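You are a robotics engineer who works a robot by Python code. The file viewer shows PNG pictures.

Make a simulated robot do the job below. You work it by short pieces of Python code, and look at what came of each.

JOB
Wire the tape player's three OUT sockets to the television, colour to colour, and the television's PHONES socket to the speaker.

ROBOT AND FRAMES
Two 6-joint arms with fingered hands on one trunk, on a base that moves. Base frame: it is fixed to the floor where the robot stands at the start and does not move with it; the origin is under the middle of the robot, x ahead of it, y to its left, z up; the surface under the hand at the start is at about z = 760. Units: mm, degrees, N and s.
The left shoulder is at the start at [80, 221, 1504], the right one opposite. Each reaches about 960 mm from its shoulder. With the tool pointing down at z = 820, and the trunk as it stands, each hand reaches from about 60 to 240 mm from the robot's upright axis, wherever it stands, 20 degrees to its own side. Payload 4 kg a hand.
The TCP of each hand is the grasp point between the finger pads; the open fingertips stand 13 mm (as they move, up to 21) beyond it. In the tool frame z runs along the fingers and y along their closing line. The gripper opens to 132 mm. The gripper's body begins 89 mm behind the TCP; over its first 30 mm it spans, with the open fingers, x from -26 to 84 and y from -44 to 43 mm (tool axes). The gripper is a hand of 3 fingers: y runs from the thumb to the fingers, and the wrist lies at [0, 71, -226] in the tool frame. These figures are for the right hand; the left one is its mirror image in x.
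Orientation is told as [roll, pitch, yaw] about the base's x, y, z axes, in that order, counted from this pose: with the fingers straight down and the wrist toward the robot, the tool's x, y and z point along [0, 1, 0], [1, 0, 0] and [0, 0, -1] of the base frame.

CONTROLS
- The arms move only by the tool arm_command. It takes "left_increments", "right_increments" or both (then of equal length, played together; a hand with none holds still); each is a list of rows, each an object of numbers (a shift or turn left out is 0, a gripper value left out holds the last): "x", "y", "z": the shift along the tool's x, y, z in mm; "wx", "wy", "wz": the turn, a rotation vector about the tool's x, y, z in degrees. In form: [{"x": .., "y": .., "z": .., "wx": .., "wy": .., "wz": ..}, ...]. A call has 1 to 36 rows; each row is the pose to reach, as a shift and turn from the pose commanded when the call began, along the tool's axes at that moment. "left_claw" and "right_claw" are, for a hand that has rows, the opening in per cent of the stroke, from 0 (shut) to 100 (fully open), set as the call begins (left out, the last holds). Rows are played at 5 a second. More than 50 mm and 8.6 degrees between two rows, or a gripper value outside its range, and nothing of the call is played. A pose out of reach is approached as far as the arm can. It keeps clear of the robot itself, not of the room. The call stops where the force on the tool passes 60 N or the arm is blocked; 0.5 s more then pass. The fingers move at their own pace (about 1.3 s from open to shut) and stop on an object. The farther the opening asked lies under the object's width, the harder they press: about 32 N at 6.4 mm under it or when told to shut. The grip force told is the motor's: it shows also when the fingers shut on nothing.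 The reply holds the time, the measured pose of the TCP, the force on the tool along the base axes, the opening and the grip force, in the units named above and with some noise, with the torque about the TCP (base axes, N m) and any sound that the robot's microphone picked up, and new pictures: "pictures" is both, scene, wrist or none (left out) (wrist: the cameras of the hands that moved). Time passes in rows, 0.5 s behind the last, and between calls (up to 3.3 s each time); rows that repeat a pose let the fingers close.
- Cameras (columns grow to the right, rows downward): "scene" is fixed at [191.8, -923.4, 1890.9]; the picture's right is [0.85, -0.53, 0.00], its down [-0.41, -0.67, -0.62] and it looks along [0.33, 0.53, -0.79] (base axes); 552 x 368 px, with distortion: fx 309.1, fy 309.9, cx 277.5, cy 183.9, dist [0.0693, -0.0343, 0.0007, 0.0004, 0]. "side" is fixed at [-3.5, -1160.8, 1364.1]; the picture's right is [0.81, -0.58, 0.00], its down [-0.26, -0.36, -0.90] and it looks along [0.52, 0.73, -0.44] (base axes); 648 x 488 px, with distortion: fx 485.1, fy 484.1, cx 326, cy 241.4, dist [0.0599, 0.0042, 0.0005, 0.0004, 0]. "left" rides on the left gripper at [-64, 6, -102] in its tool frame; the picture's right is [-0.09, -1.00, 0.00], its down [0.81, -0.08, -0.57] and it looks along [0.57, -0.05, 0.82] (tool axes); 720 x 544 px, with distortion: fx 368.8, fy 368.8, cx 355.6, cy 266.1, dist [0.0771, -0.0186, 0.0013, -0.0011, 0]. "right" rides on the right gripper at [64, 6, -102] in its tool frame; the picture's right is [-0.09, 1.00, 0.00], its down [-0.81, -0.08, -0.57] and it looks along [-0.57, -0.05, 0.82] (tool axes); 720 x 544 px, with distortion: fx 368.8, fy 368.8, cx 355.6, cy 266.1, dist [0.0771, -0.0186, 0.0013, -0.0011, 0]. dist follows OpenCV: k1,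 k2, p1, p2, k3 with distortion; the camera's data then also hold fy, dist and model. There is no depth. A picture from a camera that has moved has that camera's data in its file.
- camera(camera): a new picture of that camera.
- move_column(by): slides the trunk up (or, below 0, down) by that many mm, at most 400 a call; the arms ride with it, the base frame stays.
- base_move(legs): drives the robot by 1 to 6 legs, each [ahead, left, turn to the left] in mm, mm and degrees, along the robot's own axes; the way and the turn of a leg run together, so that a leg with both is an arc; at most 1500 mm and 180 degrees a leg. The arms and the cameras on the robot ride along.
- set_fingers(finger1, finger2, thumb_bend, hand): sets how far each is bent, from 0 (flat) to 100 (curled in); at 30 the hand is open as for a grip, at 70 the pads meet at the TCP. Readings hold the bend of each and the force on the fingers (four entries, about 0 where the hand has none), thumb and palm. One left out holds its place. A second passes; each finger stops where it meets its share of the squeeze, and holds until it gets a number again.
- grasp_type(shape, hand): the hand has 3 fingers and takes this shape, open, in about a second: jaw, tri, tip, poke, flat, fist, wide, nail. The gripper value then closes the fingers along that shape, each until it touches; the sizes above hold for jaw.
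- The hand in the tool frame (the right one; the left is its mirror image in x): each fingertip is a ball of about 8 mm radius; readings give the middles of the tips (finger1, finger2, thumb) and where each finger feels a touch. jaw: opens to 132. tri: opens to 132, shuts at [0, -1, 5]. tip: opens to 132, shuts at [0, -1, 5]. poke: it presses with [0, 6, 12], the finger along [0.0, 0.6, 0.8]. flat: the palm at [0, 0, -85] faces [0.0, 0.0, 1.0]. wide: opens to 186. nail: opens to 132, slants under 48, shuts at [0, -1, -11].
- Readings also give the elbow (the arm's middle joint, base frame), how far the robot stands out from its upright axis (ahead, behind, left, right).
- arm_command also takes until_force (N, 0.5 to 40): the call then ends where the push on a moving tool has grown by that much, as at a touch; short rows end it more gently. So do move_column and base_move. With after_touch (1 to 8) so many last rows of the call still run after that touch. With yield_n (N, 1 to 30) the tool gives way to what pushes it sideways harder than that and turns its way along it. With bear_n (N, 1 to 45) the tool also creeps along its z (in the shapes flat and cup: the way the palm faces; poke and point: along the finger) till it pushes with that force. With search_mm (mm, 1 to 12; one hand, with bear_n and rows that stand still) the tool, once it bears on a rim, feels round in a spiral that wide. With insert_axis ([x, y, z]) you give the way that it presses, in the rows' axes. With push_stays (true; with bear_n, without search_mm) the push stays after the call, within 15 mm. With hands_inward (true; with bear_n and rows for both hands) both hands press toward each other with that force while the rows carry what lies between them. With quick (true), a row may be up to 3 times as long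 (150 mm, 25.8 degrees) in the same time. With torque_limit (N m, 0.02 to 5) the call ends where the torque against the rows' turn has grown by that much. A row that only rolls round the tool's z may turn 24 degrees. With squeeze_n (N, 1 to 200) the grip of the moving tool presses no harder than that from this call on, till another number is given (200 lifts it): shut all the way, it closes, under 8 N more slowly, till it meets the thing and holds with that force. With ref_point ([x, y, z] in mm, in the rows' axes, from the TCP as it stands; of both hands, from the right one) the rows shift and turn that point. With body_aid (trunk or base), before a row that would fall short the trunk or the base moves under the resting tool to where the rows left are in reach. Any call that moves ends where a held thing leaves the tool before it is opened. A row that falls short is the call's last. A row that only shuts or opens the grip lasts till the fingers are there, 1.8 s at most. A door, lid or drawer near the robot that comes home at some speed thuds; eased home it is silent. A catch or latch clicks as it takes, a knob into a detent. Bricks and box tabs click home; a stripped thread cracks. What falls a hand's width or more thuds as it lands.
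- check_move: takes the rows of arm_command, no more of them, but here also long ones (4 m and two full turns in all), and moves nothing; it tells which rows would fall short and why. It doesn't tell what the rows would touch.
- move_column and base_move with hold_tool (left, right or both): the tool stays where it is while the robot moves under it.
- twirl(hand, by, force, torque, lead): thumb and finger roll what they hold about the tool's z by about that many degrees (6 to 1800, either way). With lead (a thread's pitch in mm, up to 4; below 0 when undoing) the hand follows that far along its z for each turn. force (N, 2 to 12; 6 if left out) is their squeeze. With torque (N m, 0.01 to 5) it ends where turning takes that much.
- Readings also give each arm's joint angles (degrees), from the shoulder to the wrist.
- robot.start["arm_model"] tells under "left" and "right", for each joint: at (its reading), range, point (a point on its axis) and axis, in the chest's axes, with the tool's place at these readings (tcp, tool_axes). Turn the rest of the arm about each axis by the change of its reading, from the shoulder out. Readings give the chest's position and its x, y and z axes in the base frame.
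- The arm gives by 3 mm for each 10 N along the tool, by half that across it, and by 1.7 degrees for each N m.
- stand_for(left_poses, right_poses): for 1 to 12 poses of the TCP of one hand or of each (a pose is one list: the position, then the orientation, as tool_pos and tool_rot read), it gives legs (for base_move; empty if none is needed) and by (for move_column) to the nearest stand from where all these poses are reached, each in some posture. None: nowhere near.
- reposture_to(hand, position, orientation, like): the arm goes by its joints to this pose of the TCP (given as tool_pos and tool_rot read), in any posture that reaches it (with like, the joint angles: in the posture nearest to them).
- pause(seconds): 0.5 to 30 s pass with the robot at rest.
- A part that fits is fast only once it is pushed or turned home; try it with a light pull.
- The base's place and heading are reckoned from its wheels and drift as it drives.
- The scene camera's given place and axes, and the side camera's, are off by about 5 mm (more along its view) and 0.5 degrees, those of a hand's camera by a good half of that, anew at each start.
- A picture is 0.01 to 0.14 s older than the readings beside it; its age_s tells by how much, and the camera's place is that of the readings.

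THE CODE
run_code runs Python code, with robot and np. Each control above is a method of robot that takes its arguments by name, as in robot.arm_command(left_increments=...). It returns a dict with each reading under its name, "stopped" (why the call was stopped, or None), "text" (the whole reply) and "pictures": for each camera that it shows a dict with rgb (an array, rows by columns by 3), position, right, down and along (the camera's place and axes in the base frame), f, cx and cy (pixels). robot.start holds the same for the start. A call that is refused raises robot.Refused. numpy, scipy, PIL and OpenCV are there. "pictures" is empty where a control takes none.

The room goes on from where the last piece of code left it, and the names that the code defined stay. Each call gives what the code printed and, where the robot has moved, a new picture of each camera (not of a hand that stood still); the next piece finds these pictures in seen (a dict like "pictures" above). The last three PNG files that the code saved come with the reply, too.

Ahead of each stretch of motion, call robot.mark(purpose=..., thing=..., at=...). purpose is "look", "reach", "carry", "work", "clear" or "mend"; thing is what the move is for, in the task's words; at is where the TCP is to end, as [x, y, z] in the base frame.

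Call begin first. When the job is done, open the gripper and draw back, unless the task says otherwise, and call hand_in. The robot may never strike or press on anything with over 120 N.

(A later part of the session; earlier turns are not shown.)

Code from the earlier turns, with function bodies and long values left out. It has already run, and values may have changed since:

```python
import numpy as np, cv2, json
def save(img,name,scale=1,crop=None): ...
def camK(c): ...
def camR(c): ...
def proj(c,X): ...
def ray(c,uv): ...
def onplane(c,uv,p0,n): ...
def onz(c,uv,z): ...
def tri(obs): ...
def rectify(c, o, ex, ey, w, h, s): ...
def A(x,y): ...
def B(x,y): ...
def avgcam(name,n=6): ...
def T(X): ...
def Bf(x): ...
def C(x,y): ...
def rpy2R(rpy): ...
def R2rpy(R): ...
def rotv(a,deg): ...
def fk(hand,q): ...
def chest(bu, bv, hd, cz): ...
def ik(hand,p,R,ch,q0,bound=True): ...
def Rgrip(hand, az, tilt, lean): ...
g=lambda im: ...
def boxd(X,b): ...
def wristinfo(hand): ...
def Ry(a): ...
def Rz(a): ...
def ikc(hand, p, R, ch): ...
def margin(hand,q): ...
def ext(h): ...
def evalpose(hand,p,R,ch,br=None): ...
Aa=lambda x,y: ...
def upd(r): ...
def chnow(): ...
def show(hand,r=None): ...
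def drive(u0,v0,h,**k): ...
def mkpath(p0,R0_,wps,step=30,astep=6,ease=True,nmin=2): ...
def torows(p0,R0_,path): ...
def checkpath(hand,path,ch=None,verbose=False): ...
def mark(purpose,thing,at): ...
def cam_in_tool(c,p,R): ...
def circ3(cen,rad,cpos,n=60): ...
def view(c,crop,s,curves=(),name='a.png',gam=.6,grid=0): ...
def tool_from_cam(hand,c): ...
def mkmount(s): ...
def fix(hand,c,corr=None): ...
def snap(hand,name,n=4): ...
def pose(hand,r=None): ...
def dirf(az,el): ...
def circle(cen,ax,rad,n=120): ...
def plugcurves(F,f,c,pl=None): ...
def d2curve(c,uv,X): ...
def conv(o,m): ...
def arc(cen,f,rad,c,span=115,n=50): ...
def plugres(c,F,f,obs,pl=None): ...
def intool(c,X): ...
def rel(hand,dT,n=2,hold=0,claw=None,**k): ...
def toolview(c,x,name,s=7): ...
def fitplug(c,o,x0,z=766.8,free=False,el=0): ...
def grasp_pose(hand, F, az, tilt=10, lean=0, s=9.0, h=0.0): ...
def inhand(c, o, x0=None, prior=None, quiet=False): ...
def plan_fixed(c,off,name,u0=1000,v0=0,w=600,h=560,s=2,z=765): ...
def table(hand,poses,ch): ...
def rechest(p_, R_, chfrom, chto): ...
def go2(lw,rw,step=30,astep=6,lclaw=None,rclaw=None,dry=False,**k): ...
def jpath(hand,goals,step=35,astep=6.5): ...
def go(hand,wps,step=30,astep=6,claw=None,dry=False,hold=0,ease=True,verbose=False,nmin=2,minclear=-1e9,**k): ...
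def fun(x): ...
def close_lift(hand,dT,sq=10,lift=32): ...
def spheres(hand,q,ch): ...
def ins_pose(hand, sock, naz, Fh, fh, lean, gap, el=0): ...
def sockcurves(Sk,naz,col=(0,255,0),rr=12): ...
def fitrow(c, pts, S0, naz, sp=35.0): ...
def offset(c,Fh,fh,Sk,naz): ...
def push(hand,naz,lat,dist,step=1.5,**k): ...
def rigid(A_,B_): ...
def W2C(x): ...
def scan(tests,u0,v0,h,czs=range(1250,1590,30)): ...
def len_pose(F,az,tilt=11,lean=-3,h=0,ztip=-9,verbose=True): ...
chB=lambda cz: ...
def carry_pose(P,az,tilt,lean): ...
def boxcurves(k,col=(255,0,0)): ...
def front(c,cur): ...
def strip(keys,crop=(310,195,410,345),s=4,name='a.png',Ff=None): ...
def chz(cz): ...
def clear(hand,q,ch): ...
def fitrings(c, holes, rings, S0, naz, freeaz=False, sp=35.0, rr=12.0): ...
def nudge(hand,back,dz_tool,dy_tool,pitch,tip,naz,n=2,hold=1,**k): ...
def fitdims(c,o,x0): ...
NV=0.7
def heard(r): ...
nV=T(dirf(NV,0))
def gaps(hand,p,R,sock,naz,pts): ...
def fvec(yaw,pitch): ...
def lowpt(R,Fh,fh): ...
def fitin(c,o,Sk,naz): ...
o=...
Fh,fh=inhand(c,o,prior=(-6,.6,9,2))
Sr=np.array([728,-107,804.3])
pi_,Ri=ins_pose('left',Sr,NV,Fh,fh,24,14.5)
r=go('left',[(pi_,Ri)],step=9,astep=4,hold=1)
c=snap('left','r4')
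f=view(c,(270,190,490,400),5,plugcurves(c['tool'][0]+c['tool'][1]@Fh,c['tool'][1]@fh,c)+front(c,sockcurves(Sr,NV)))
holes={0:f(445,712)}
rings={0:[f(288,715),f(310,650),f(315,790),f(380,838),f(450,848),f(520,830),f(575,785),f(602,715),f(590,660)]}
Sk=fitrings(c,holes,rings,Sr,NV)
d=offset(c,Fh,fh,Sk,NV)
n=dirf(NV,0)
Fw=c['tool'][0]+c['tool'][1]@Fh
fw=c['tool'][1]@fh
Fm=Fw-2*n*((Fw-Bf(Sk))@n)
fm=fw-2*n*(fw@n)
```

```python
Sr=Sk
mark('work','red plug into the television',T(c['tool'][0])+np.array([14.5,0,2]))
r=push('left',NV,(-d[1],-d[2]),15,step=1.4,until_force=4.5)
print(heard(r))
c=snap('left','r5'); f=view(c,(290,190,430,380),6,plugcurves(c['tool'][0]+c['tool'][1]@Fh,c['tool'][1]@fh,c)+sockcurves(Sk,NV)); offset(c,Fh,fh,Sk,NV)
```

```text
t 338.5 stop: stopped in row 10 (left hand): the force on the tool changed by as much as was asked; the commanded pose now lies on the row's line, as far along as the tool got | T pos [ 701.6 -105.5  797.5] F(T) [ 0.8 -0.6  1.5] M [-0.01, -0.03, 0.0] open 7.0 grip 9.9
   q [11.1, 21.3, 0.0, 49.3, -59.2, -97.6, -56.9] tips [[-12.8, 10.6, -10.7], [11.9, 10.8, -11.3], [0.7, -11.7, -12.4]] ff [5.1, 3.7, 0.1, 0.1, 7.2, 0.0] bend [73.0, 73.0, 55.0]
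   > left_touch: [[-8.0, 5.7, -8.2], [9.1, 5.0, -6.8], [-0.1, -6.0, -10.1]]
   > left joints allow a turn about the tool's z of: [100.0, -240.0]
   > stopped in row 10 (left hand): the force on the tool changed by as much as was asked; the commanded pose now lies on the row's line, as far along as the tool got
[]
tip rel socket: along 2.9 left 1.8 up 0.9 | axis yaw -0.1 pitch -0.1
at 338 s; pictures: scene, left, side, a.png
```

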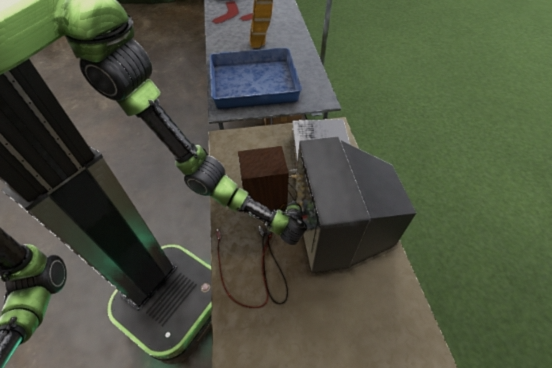

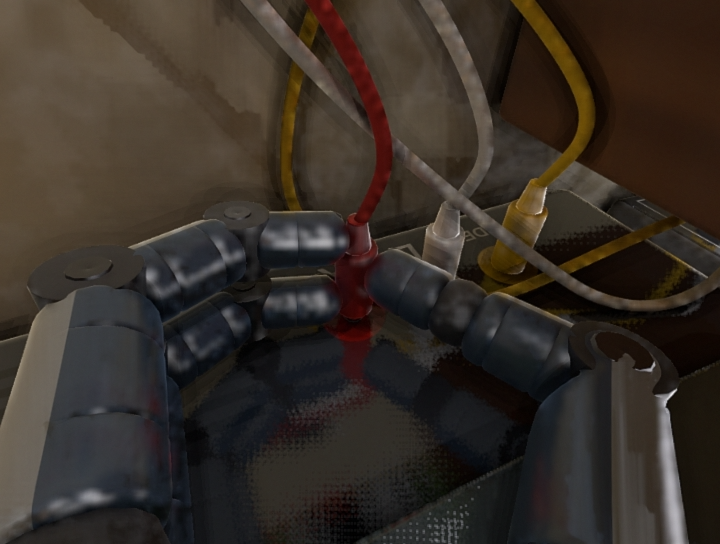

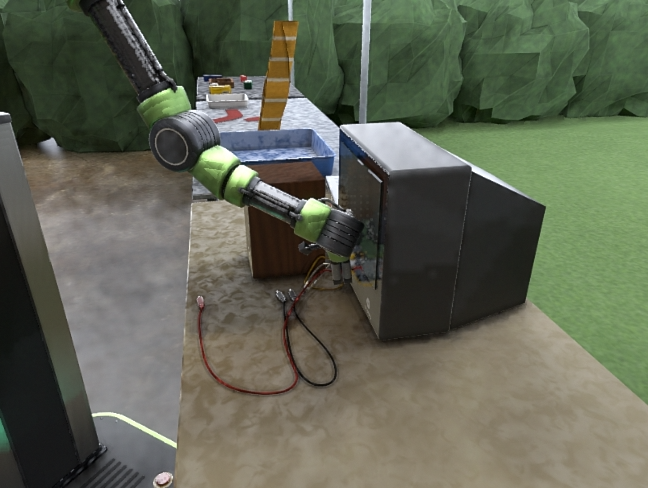

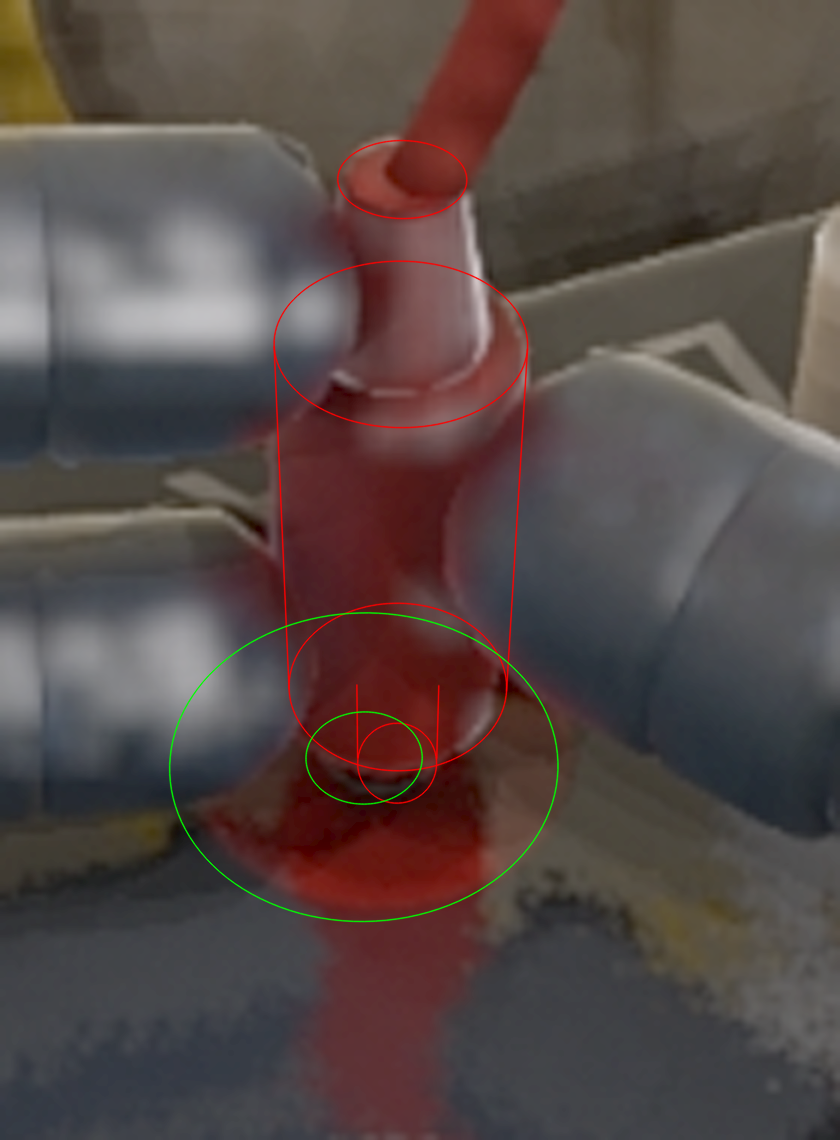

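```python
c=snap('left','r5',8); f=view(c,(290,190,430,380),6,gam=.42)
```

```text
at 338 s; pictures: a.png
```

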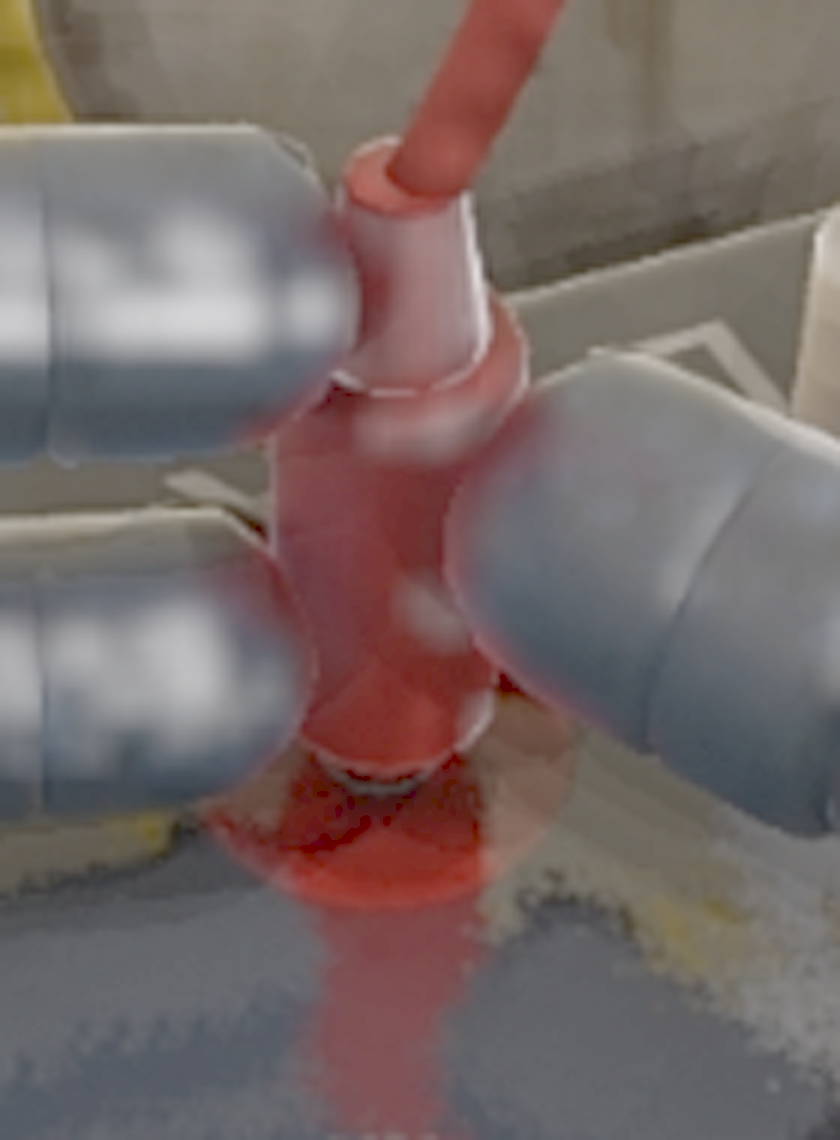

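```python
r=push('left',NV,(-0.55,-0.2),16,step=1.2,until_force=16,squeeze_n=14)
print(heard(r))
c=snap('left','r6'); f=view(c,(290,190,430,380),6,gam=.42)
```

```text
t 342.0 stop: stopped in row 15 (left hand): the force on the tool changed by as much as was asked; the commanded pose now lies on the row's line, as far along as the tool got | T pos [ 707.9 -105.3  796.9] F(T) [-4.4  0.6 -0.3] M [0.0, -0.05, -0.02] open 6.8 grip 14.0
   q [11.5, 23.2, 0.0, 46.0, -59.3, -96.8, -56.3] tips [[-12.8, 10.6, -10.7], [11.9, 10.8, -11.3], [-0.3, -10.5, -13.9]] ff [8.5, 6.6, 0.0, 0.1, 12.4, 0.0] bend [73.0, 73.0, 56.0]
   > left_touch: [[-7.8, 6.0, -7.4], [9.0, 5.2, -6.2], [-0.1, -5.6, -10.2]]
   > left joints allow a turn about the tool's z of: [100.0, -240.0]
   > heard: snap
   > stopped in row 15 (left hand): the force on the tool changed by as much as was asked; the commanded pose now lies on the row's line, as far along as the tool got
['heard: snap']
at 342 s; pictures: scene, left, side, a.png
```

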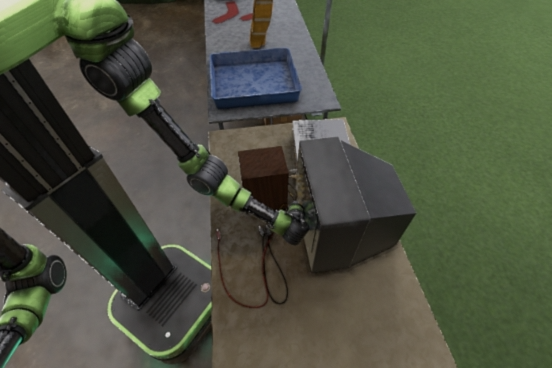

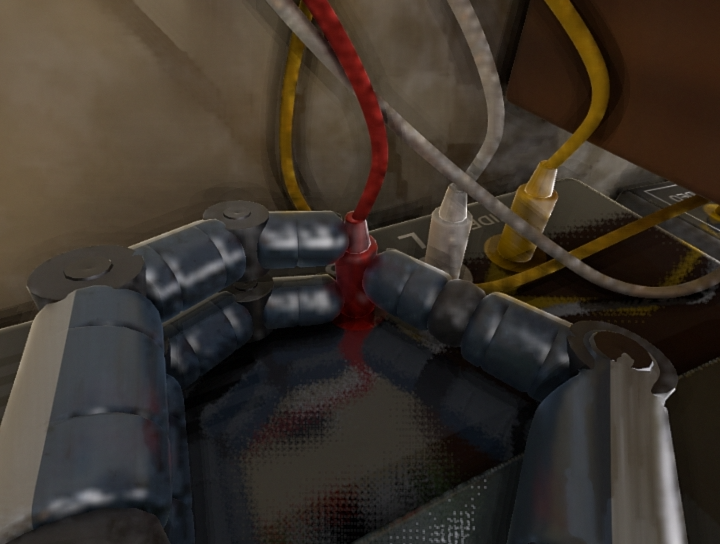

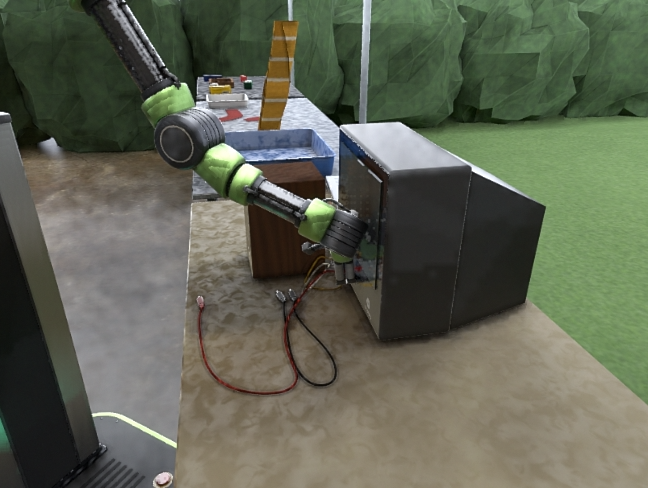

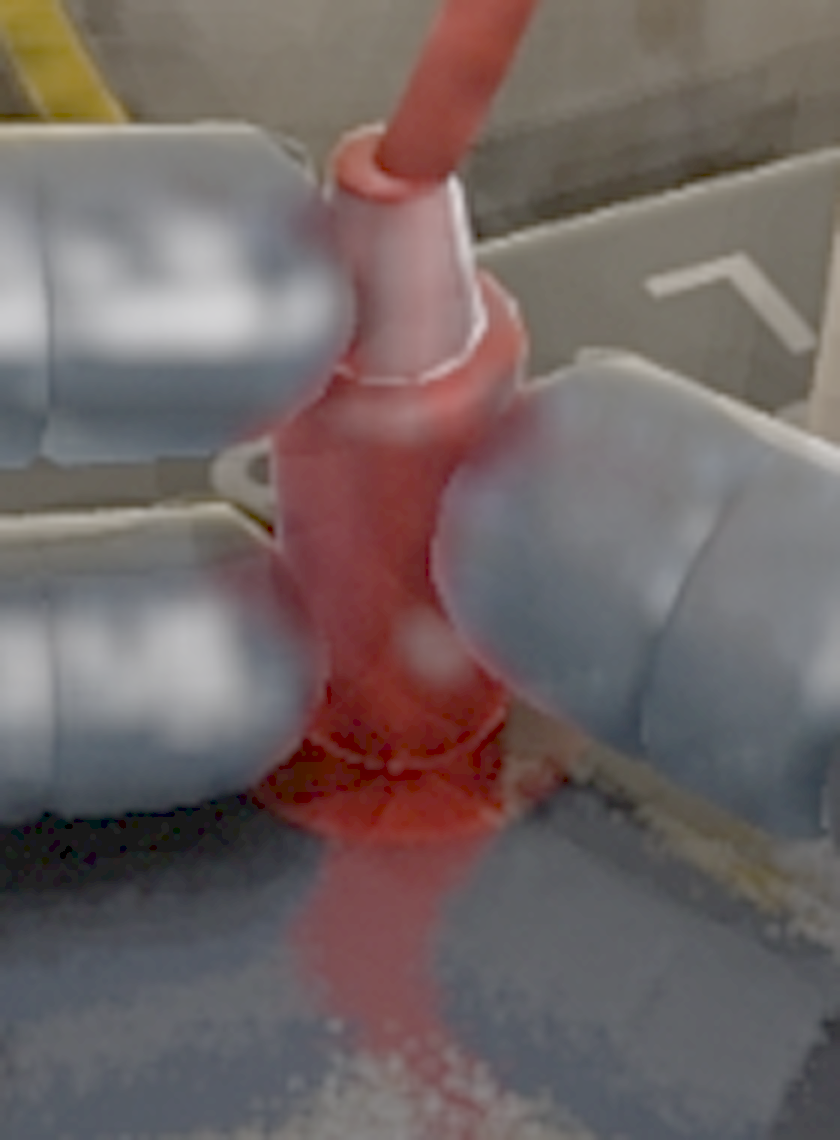

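```python
r=rel('left',-nV*4.6,n=3,hold=3)
print(heard(r), T(r['left_mean force']))
c=snap('left','r7'); strip(['r6','r7'],crop=(290,190,430,380),s=4,name='a.png')
sd=avgcam('side',6)
plan_fixed(sd,(9.7,-14),'b.png',u0=760,v0=20,w=560,h=430,s=2.5,z=766)
```

```text
t 343.4 stop: None | T pos [ 708.  -105.9  799.1] F(T) [ 4.2  0.4 -1.4] M [-0.06, 0.03, 0.06] open 6.7 grip 14.2
   q [11.3, 22.6, 0.0, 47.1, -59.3, -97.2, -56.5] tips [[-12.8, 10.6, -10.7], [11.9, 10.8, -11.3], [-0.3, -10.5, -13.9]] ff [6.1, 5.8, 0.1, 0.0, 11.3, 0.0] bend [73.0, 73.0, 55.0]
   > left_mean force: [4.07, -0.9, -0.8]
   > left_touch: [[-7.4, 5.8, -6.5], [8.0, 4.9, -4.3], [0.1, -5.8, -10.3]]
   > right_mean force: [0.18, 0.17, -0.4]
   > left joints allow a turn about the tool's z of: [100.0, -240.0]
[] [ 4.1  0.8 -0.8]
at 343 s; pictures: scene, side, a.png, b.png
```

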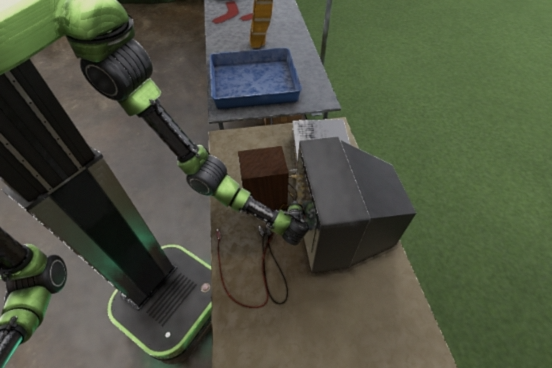

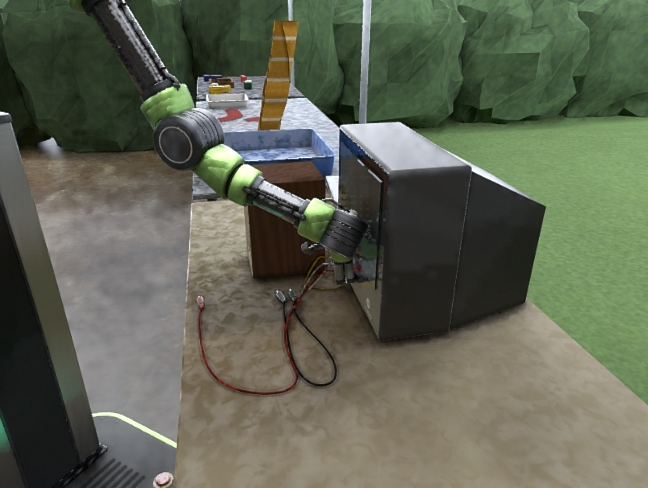

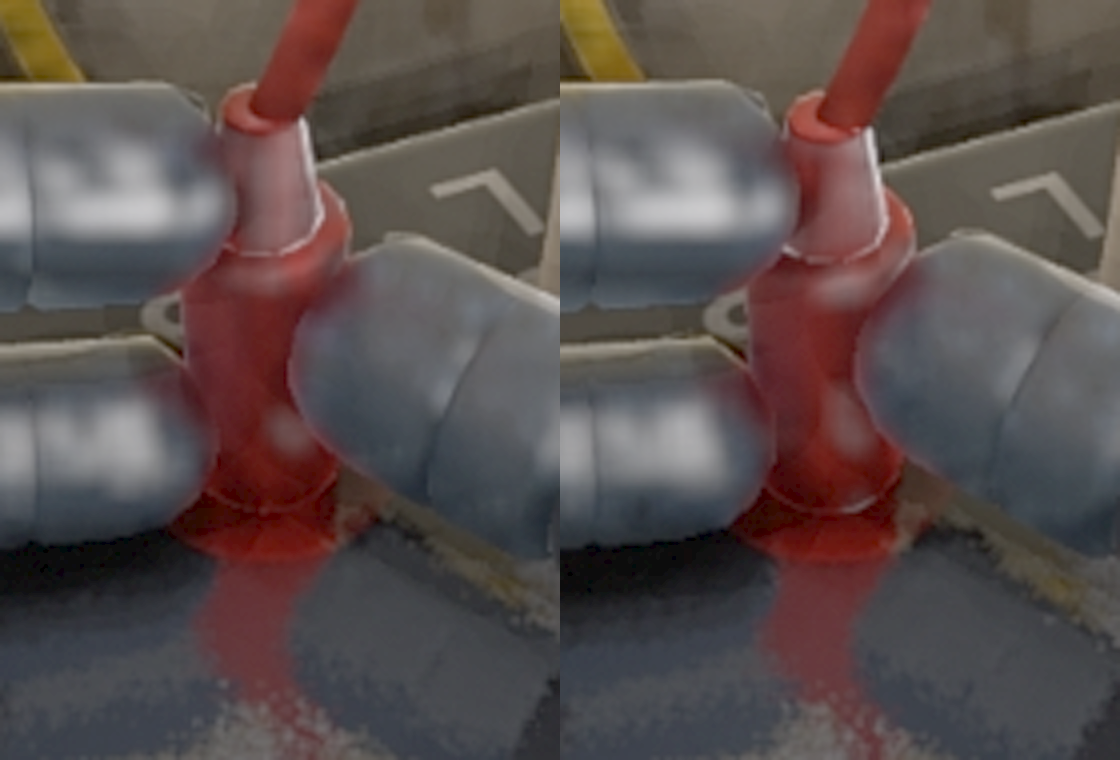

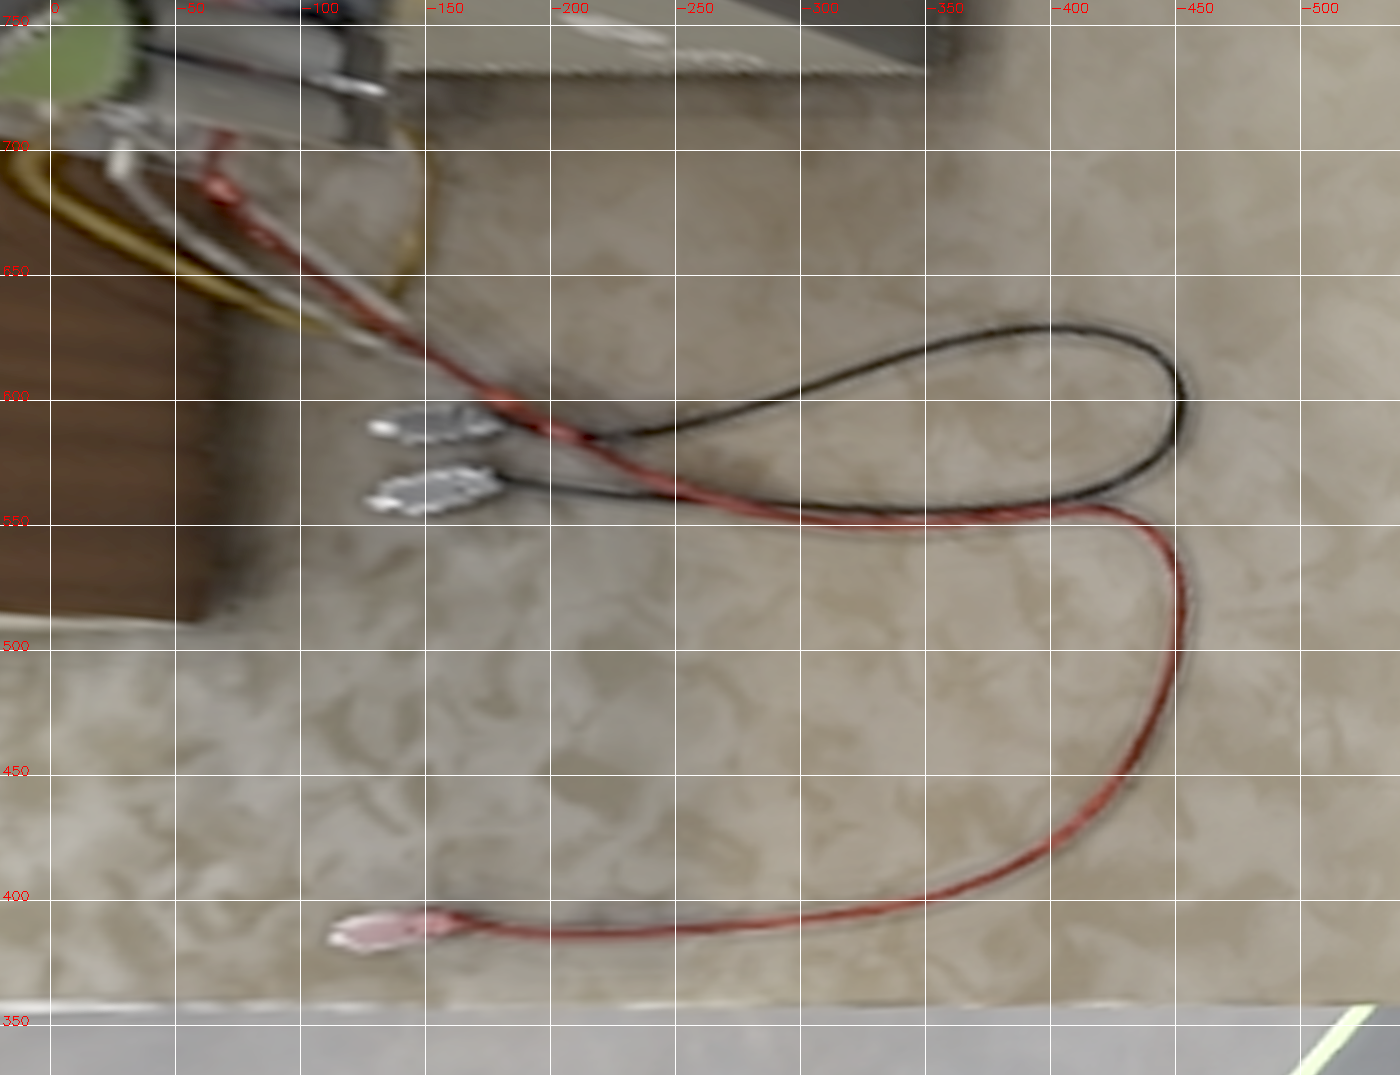

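```python
p0,R0=pose('left'); pT=T(p0); zt=T(R0[:,2])
mark('clear','red plug at the television',[672,-128,905])
r=rel('left',nV*2.0,n=1,hold=2,claw=16,squeeze_n=10)
p0,R0=pose('left'); pT=T(p0)
w1=[(pT-zt*22-nV*7,R0),(np.array([668,-132,842]),Rgrip('left',4,8,16))]
r=go('left',w1,step=16,astep=6)
r=upd(robot.move_column(by=66)); print(r['chest position'])
c=snap('left','r8'); view(c,(0,0,720,544),2)
Fr2=np.array([378.2,-103.3,766.8])
pg,Rg=grasp_pose('left',Fr2,97,9.5,-1.3,s=7.6)
w2=[(np.array([590,-150,900]),Rgrip('left',28,9,-10)),(np.array([480,-145,868]),Rgrip('left',66,8,-20)),(np.array([405,-126,820]),Rgrip('left',90,9,-10)),(pg+[0,0,27],Rgrip('left',97,9.5,-3))]
go('left',w2,step=36,astep=7,dry=True,verbose=True)
```

```text
t 344.4 stop: None | T pos [ 706.9 -105.2  796.5] F(T) [ 0.8 -0.5 -0.9] M [-0.0, 0.01, 0.01] open 21.1 grip 0.1
   q [11.4, 22.9, 0.0, 46.5, -59.3, -97.0, -56.4] tips [[-12.9, 18.3, -11.0], [11.9, 19.1, -11.3], [-0.5, -18.9, -11.7]] ff [0.1, 0.0, 0.0, 0.0, 0.0, 0.1] bend [70.0, 70.0, 48.0]
   > left_mean force: [0.48, -0.3, 0.9]
   > right_mean force: [0.27, -0.07, -0.16]
   > left joints allow a turn about the tool's z of: [100.0, -240.0]
path n 7 margin 5.5 Dmax 687 clear (4.1, 'tv', 'dip') maxdq 4.5 end q [   9.5   15.7    0.    68.4  -51.4 -109.5  -59.3]
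t 346.3 stop: None | T pos [ 669.7 -131.2  840.6] F(T) [0.  0.2 0.6] M [-0.01, 0.01, 0.02] open 21.6 grip 0.1
   q [9.7, 15.1, 0.0, 69.3, -51.4, -109.1, -59.7] tips [[-12.9, 18.3, -11.0], [12.4, 19.1, -11.3], [-0.5, -18.9, -11.7]] ff [0.1, 0.1, 0.1, 0.0, 0.0, 0.0] bend [69.0, 69.0, 48.0]
   > left joints allow a turn about the tool's z of: [110.0, -10.0]
[-16.6, -138.4, 1525.5]
0 [ 661.9 -134.5  907.1] [   9.8   14.4    0.    71.   -49.  -110.3  -57.8] 628 (32.6, 'tv', 'wrist')
1 [ 648.2 -138.9  906.5] [  10.3   11.7    0.    76.   -44.1 -112.1  -53.9] 612 (43.0, 'tv', 'wrist')
2 [ 633.6 -142.4  905.3] [  10.9    8.8    0.    81.   -39.1 -113.4  -49.7] 595 (50.9, 'spk', 'thumbknuckle')
3 [ 618.5 -145.4  903.6] [  11.5    5.6    0.    85.8  -34.  -114.   -44.9] 577 (51.8, 'spk', 'thumbknuckle')
4 [ 602.8 -148.   901.7] [  12.2    2.2    0.    90.3  -28.7 -114.   -39.9] 560 (53.1, 'spk', 'thumbknuckle')
5 [ 586.7 -150.5  899.5] [  12.5   -1.1    0.    94.2  -23.8 -113.7  -34. ] 544 (55.8, 'spk', 'thumbknuckle')
6 [ 569.4 -151.9  896.4] [  11.5   -3.6    0.    96.4  -20.1 -114.7  -25.7] 535 (61.1, 'spk', 'thumbknuckle')
7 [ 550.9 -152.   892. ] [  10.4   -6.3    0.    98.5  -16.2 -114.9  -17. ] 526 (65.8, 'spk', 'thumbknuckle')
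8 [ 531.6 -150.9  886.5] [   9.3   -9.2    0.   100.5  -12.3 -114.3   -8.3] 517 (73.0, 'spk', 'thumbknuckle')
9 [ 512.  -149.1  880.1] [   8.1  -12.2    0.   102.2   -8.3 -112.7    0.6] 510 (83.3, 'spk', 'body')
10 [ 492.6 -146.7  873. ] [   6.7  -15.1    0.   103.5   -4.6 -110.3    9.3] 504 (93.6, 'spk', 'body')
11 [ 473.6 -144.   865.3] [   5.3  -17.2    0.   103.9   -1.  -108.8   17.5] 502 (102.2, 'spk', 'body')
12 [ 454.1 -139.6  855.6] [   4.5  -17.7    0.   102.7    2.7 -109.4   24.8] 508 (99.8, 'table', 'thumbdip')
13 [ 434.6 -134.1  843.7] [   4.1  -18.2    0.   101.     6.5 -109.    31.6] 515 (89.6, 'table', 'thumbdip')
14 [ 415.7 -128.7  829.6] [   4.1  -18.6    0.    98.6   10.2 -107.9   37.7] 525 (77.1, 'table', 'thumbdip')
15 [ 398.4 -124.5  812.7] [   5.   -18.2    0.    95.    13.9 -106.8   42. ] 541 (62.4, 'table', 'thumbdip')
16 [ 386.5 -121.8  795.5] [   6.6  -17.     0.    90.6   16.7 -106.    43.2] 559 (45.6, 'table', 'dip')
17 [ 381.1 -120.6  786.8] [   7.4  -16.4    0.    88.1   17.9 -105.5   43.7] 568 (35.8, 'table', 'dip')
path n 18 margin 0.1 Dmax 628 clear (32.6, 'tv', 'wrist') maxdq 8.8 end q [   7.4  -16.4    0.    88.1   17.9 -105.5   43.7]
at 348 s; pictures: scene, right, left, side, a.png
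```

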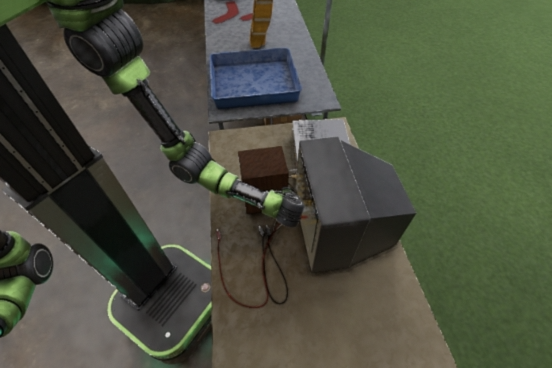

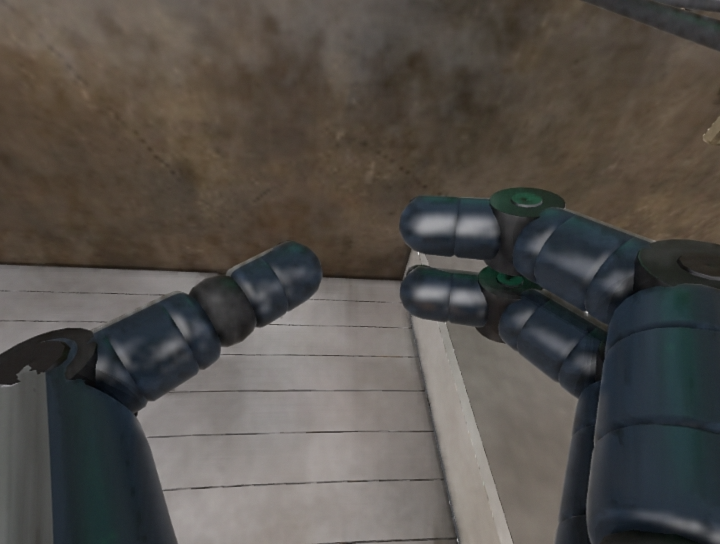

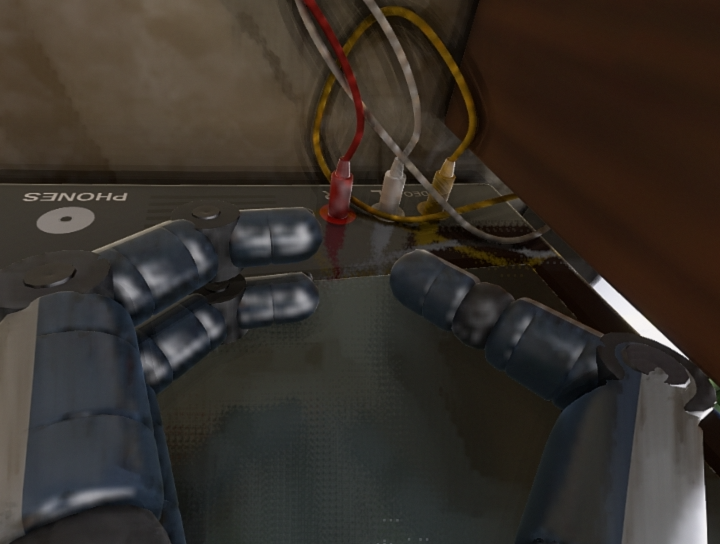

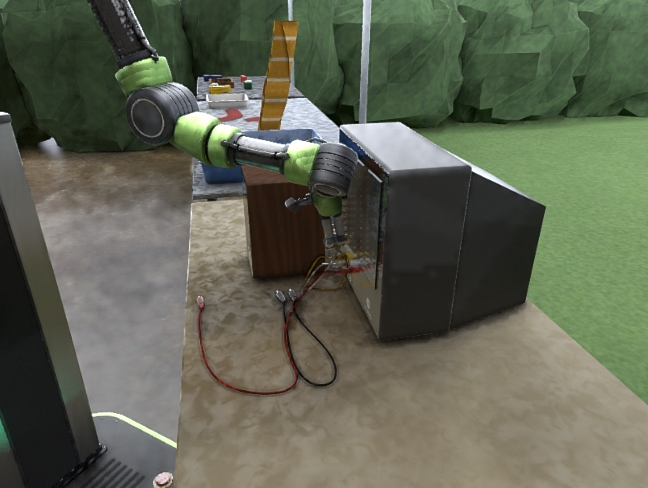

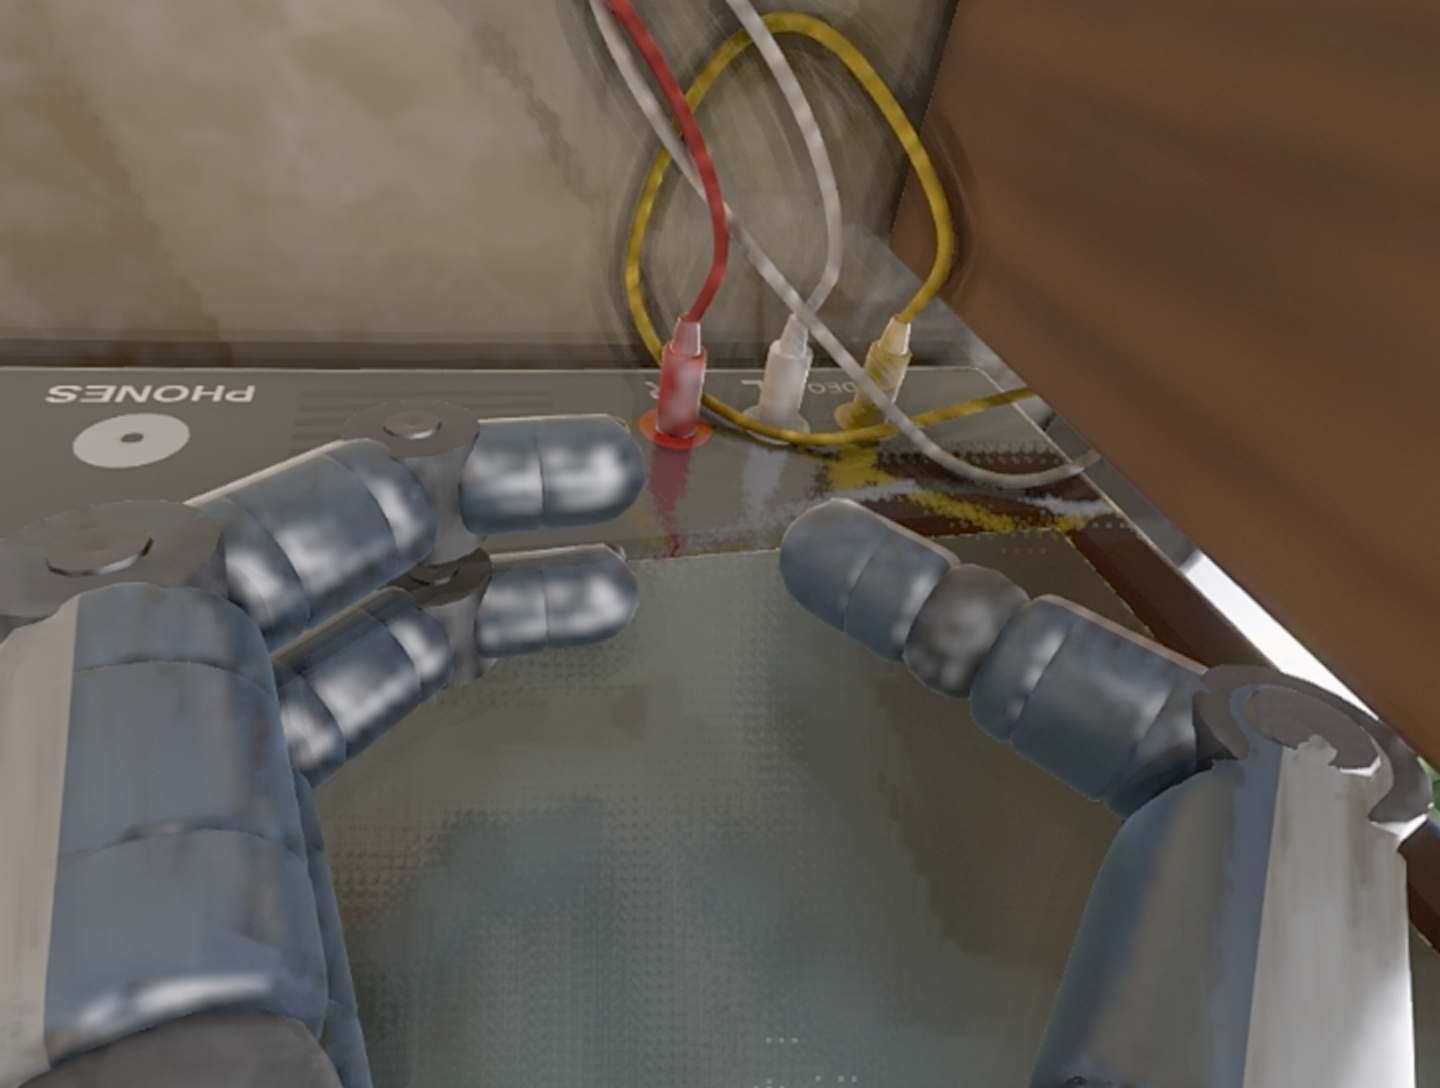

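```python
def onpanel(c,uv,Sk,naz): return T(onplane(c,uv,Bf(Sk),dirf(naz,0)))[0] if np.ndim(T(onplane(c,uv,Bf(Sk),dirf(naz,0))))>1 else T(onplane(c,uv,Bf(Sk),dirf(naz,0)))
print('PHONES',onpanel(c,(66,218.6),Sr,NV),'red',onpanel(c,(337.5,213.5),Sr,NV), onpanel(c,(36.5,224),Sr,NV),onpanel(c,(94.5,213),Sr,NV))
w2=[(np.array([590,-150,892]),Rgrip('left',28,11,-14)),(np.array([480,-145,860]),Rgrip('left',66,9,-22)),(np.array([402,-126,815]),Rgrip('left',91,9,-9)),(pg+[0,0,22],Rgrip('left',97,9.5,-2)),(pg+[0,0,4],Rg)]
mark('reach','red plug (tape player end)',pg)
w=go('left',w2,step=34,astep=7,dry=True)
if w[0]>1.5:
    r=go('left',w2,step=34,astep=7,hold=1,claw=17)
    c=snap('left','r9pre2'); f=view(c,(270,180,450,340),6,plugcurves(Bf(Fr2),dirf(102.2,0),c)); print(pg,T(c['tool'][0]))
    strip(['y2pre2','w1pre2','r1pre2','r9pre2'],crop=(310,195,410,345),s=4,name='c.png')
```

```text
PHONES [ 729.8 -253.8  799.3] red [ 728.  -106.6  800.5] [ 729.9 -264.9  803.5] [ 729.6 -242.3  794.5]
path n 19 margin 3.5 Dmax 628 clear (11.8, 'table', 'dip') maxdq 8.9 end q [   8.4  -13.9    0.    81.5   18.1 -103.2   41.5]
path n 19 margin 3.5 Dmax 628 clear (11.8, 'table', 'dip') maxdq 8.9 end q [   8.4  -13.9    0.    81.5   18.1 -103.2   41.5]
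t 351.8 stop: None | T pos [ 382.1 -121.4  762. ] F(T) [-0.2  0.2 -0.3] M [-0.01, 0.02, 0.02] open 21.8 grip 0.1
   q [8.4, -14.1, 0.0, 81.5, 17.7, -102.7, 41.6] tips [[-12.1, 18.8, -11.1], [12.4, 19.1, -11.3], [-0.4, -19.8, -11.0]] ff [0.0, 0.0, 0.0, 0.0, 0.1, 0.0] bend [69.0, 69.0, 48.0]
   > left joints allow a turn about the tool's z of: [220.0, -110.0]
[ 381.1 -120.6  759.8] [ 383.6 -122.   762.7]
at 352 s; pictures: scene, left, side, a.png, c.png
```

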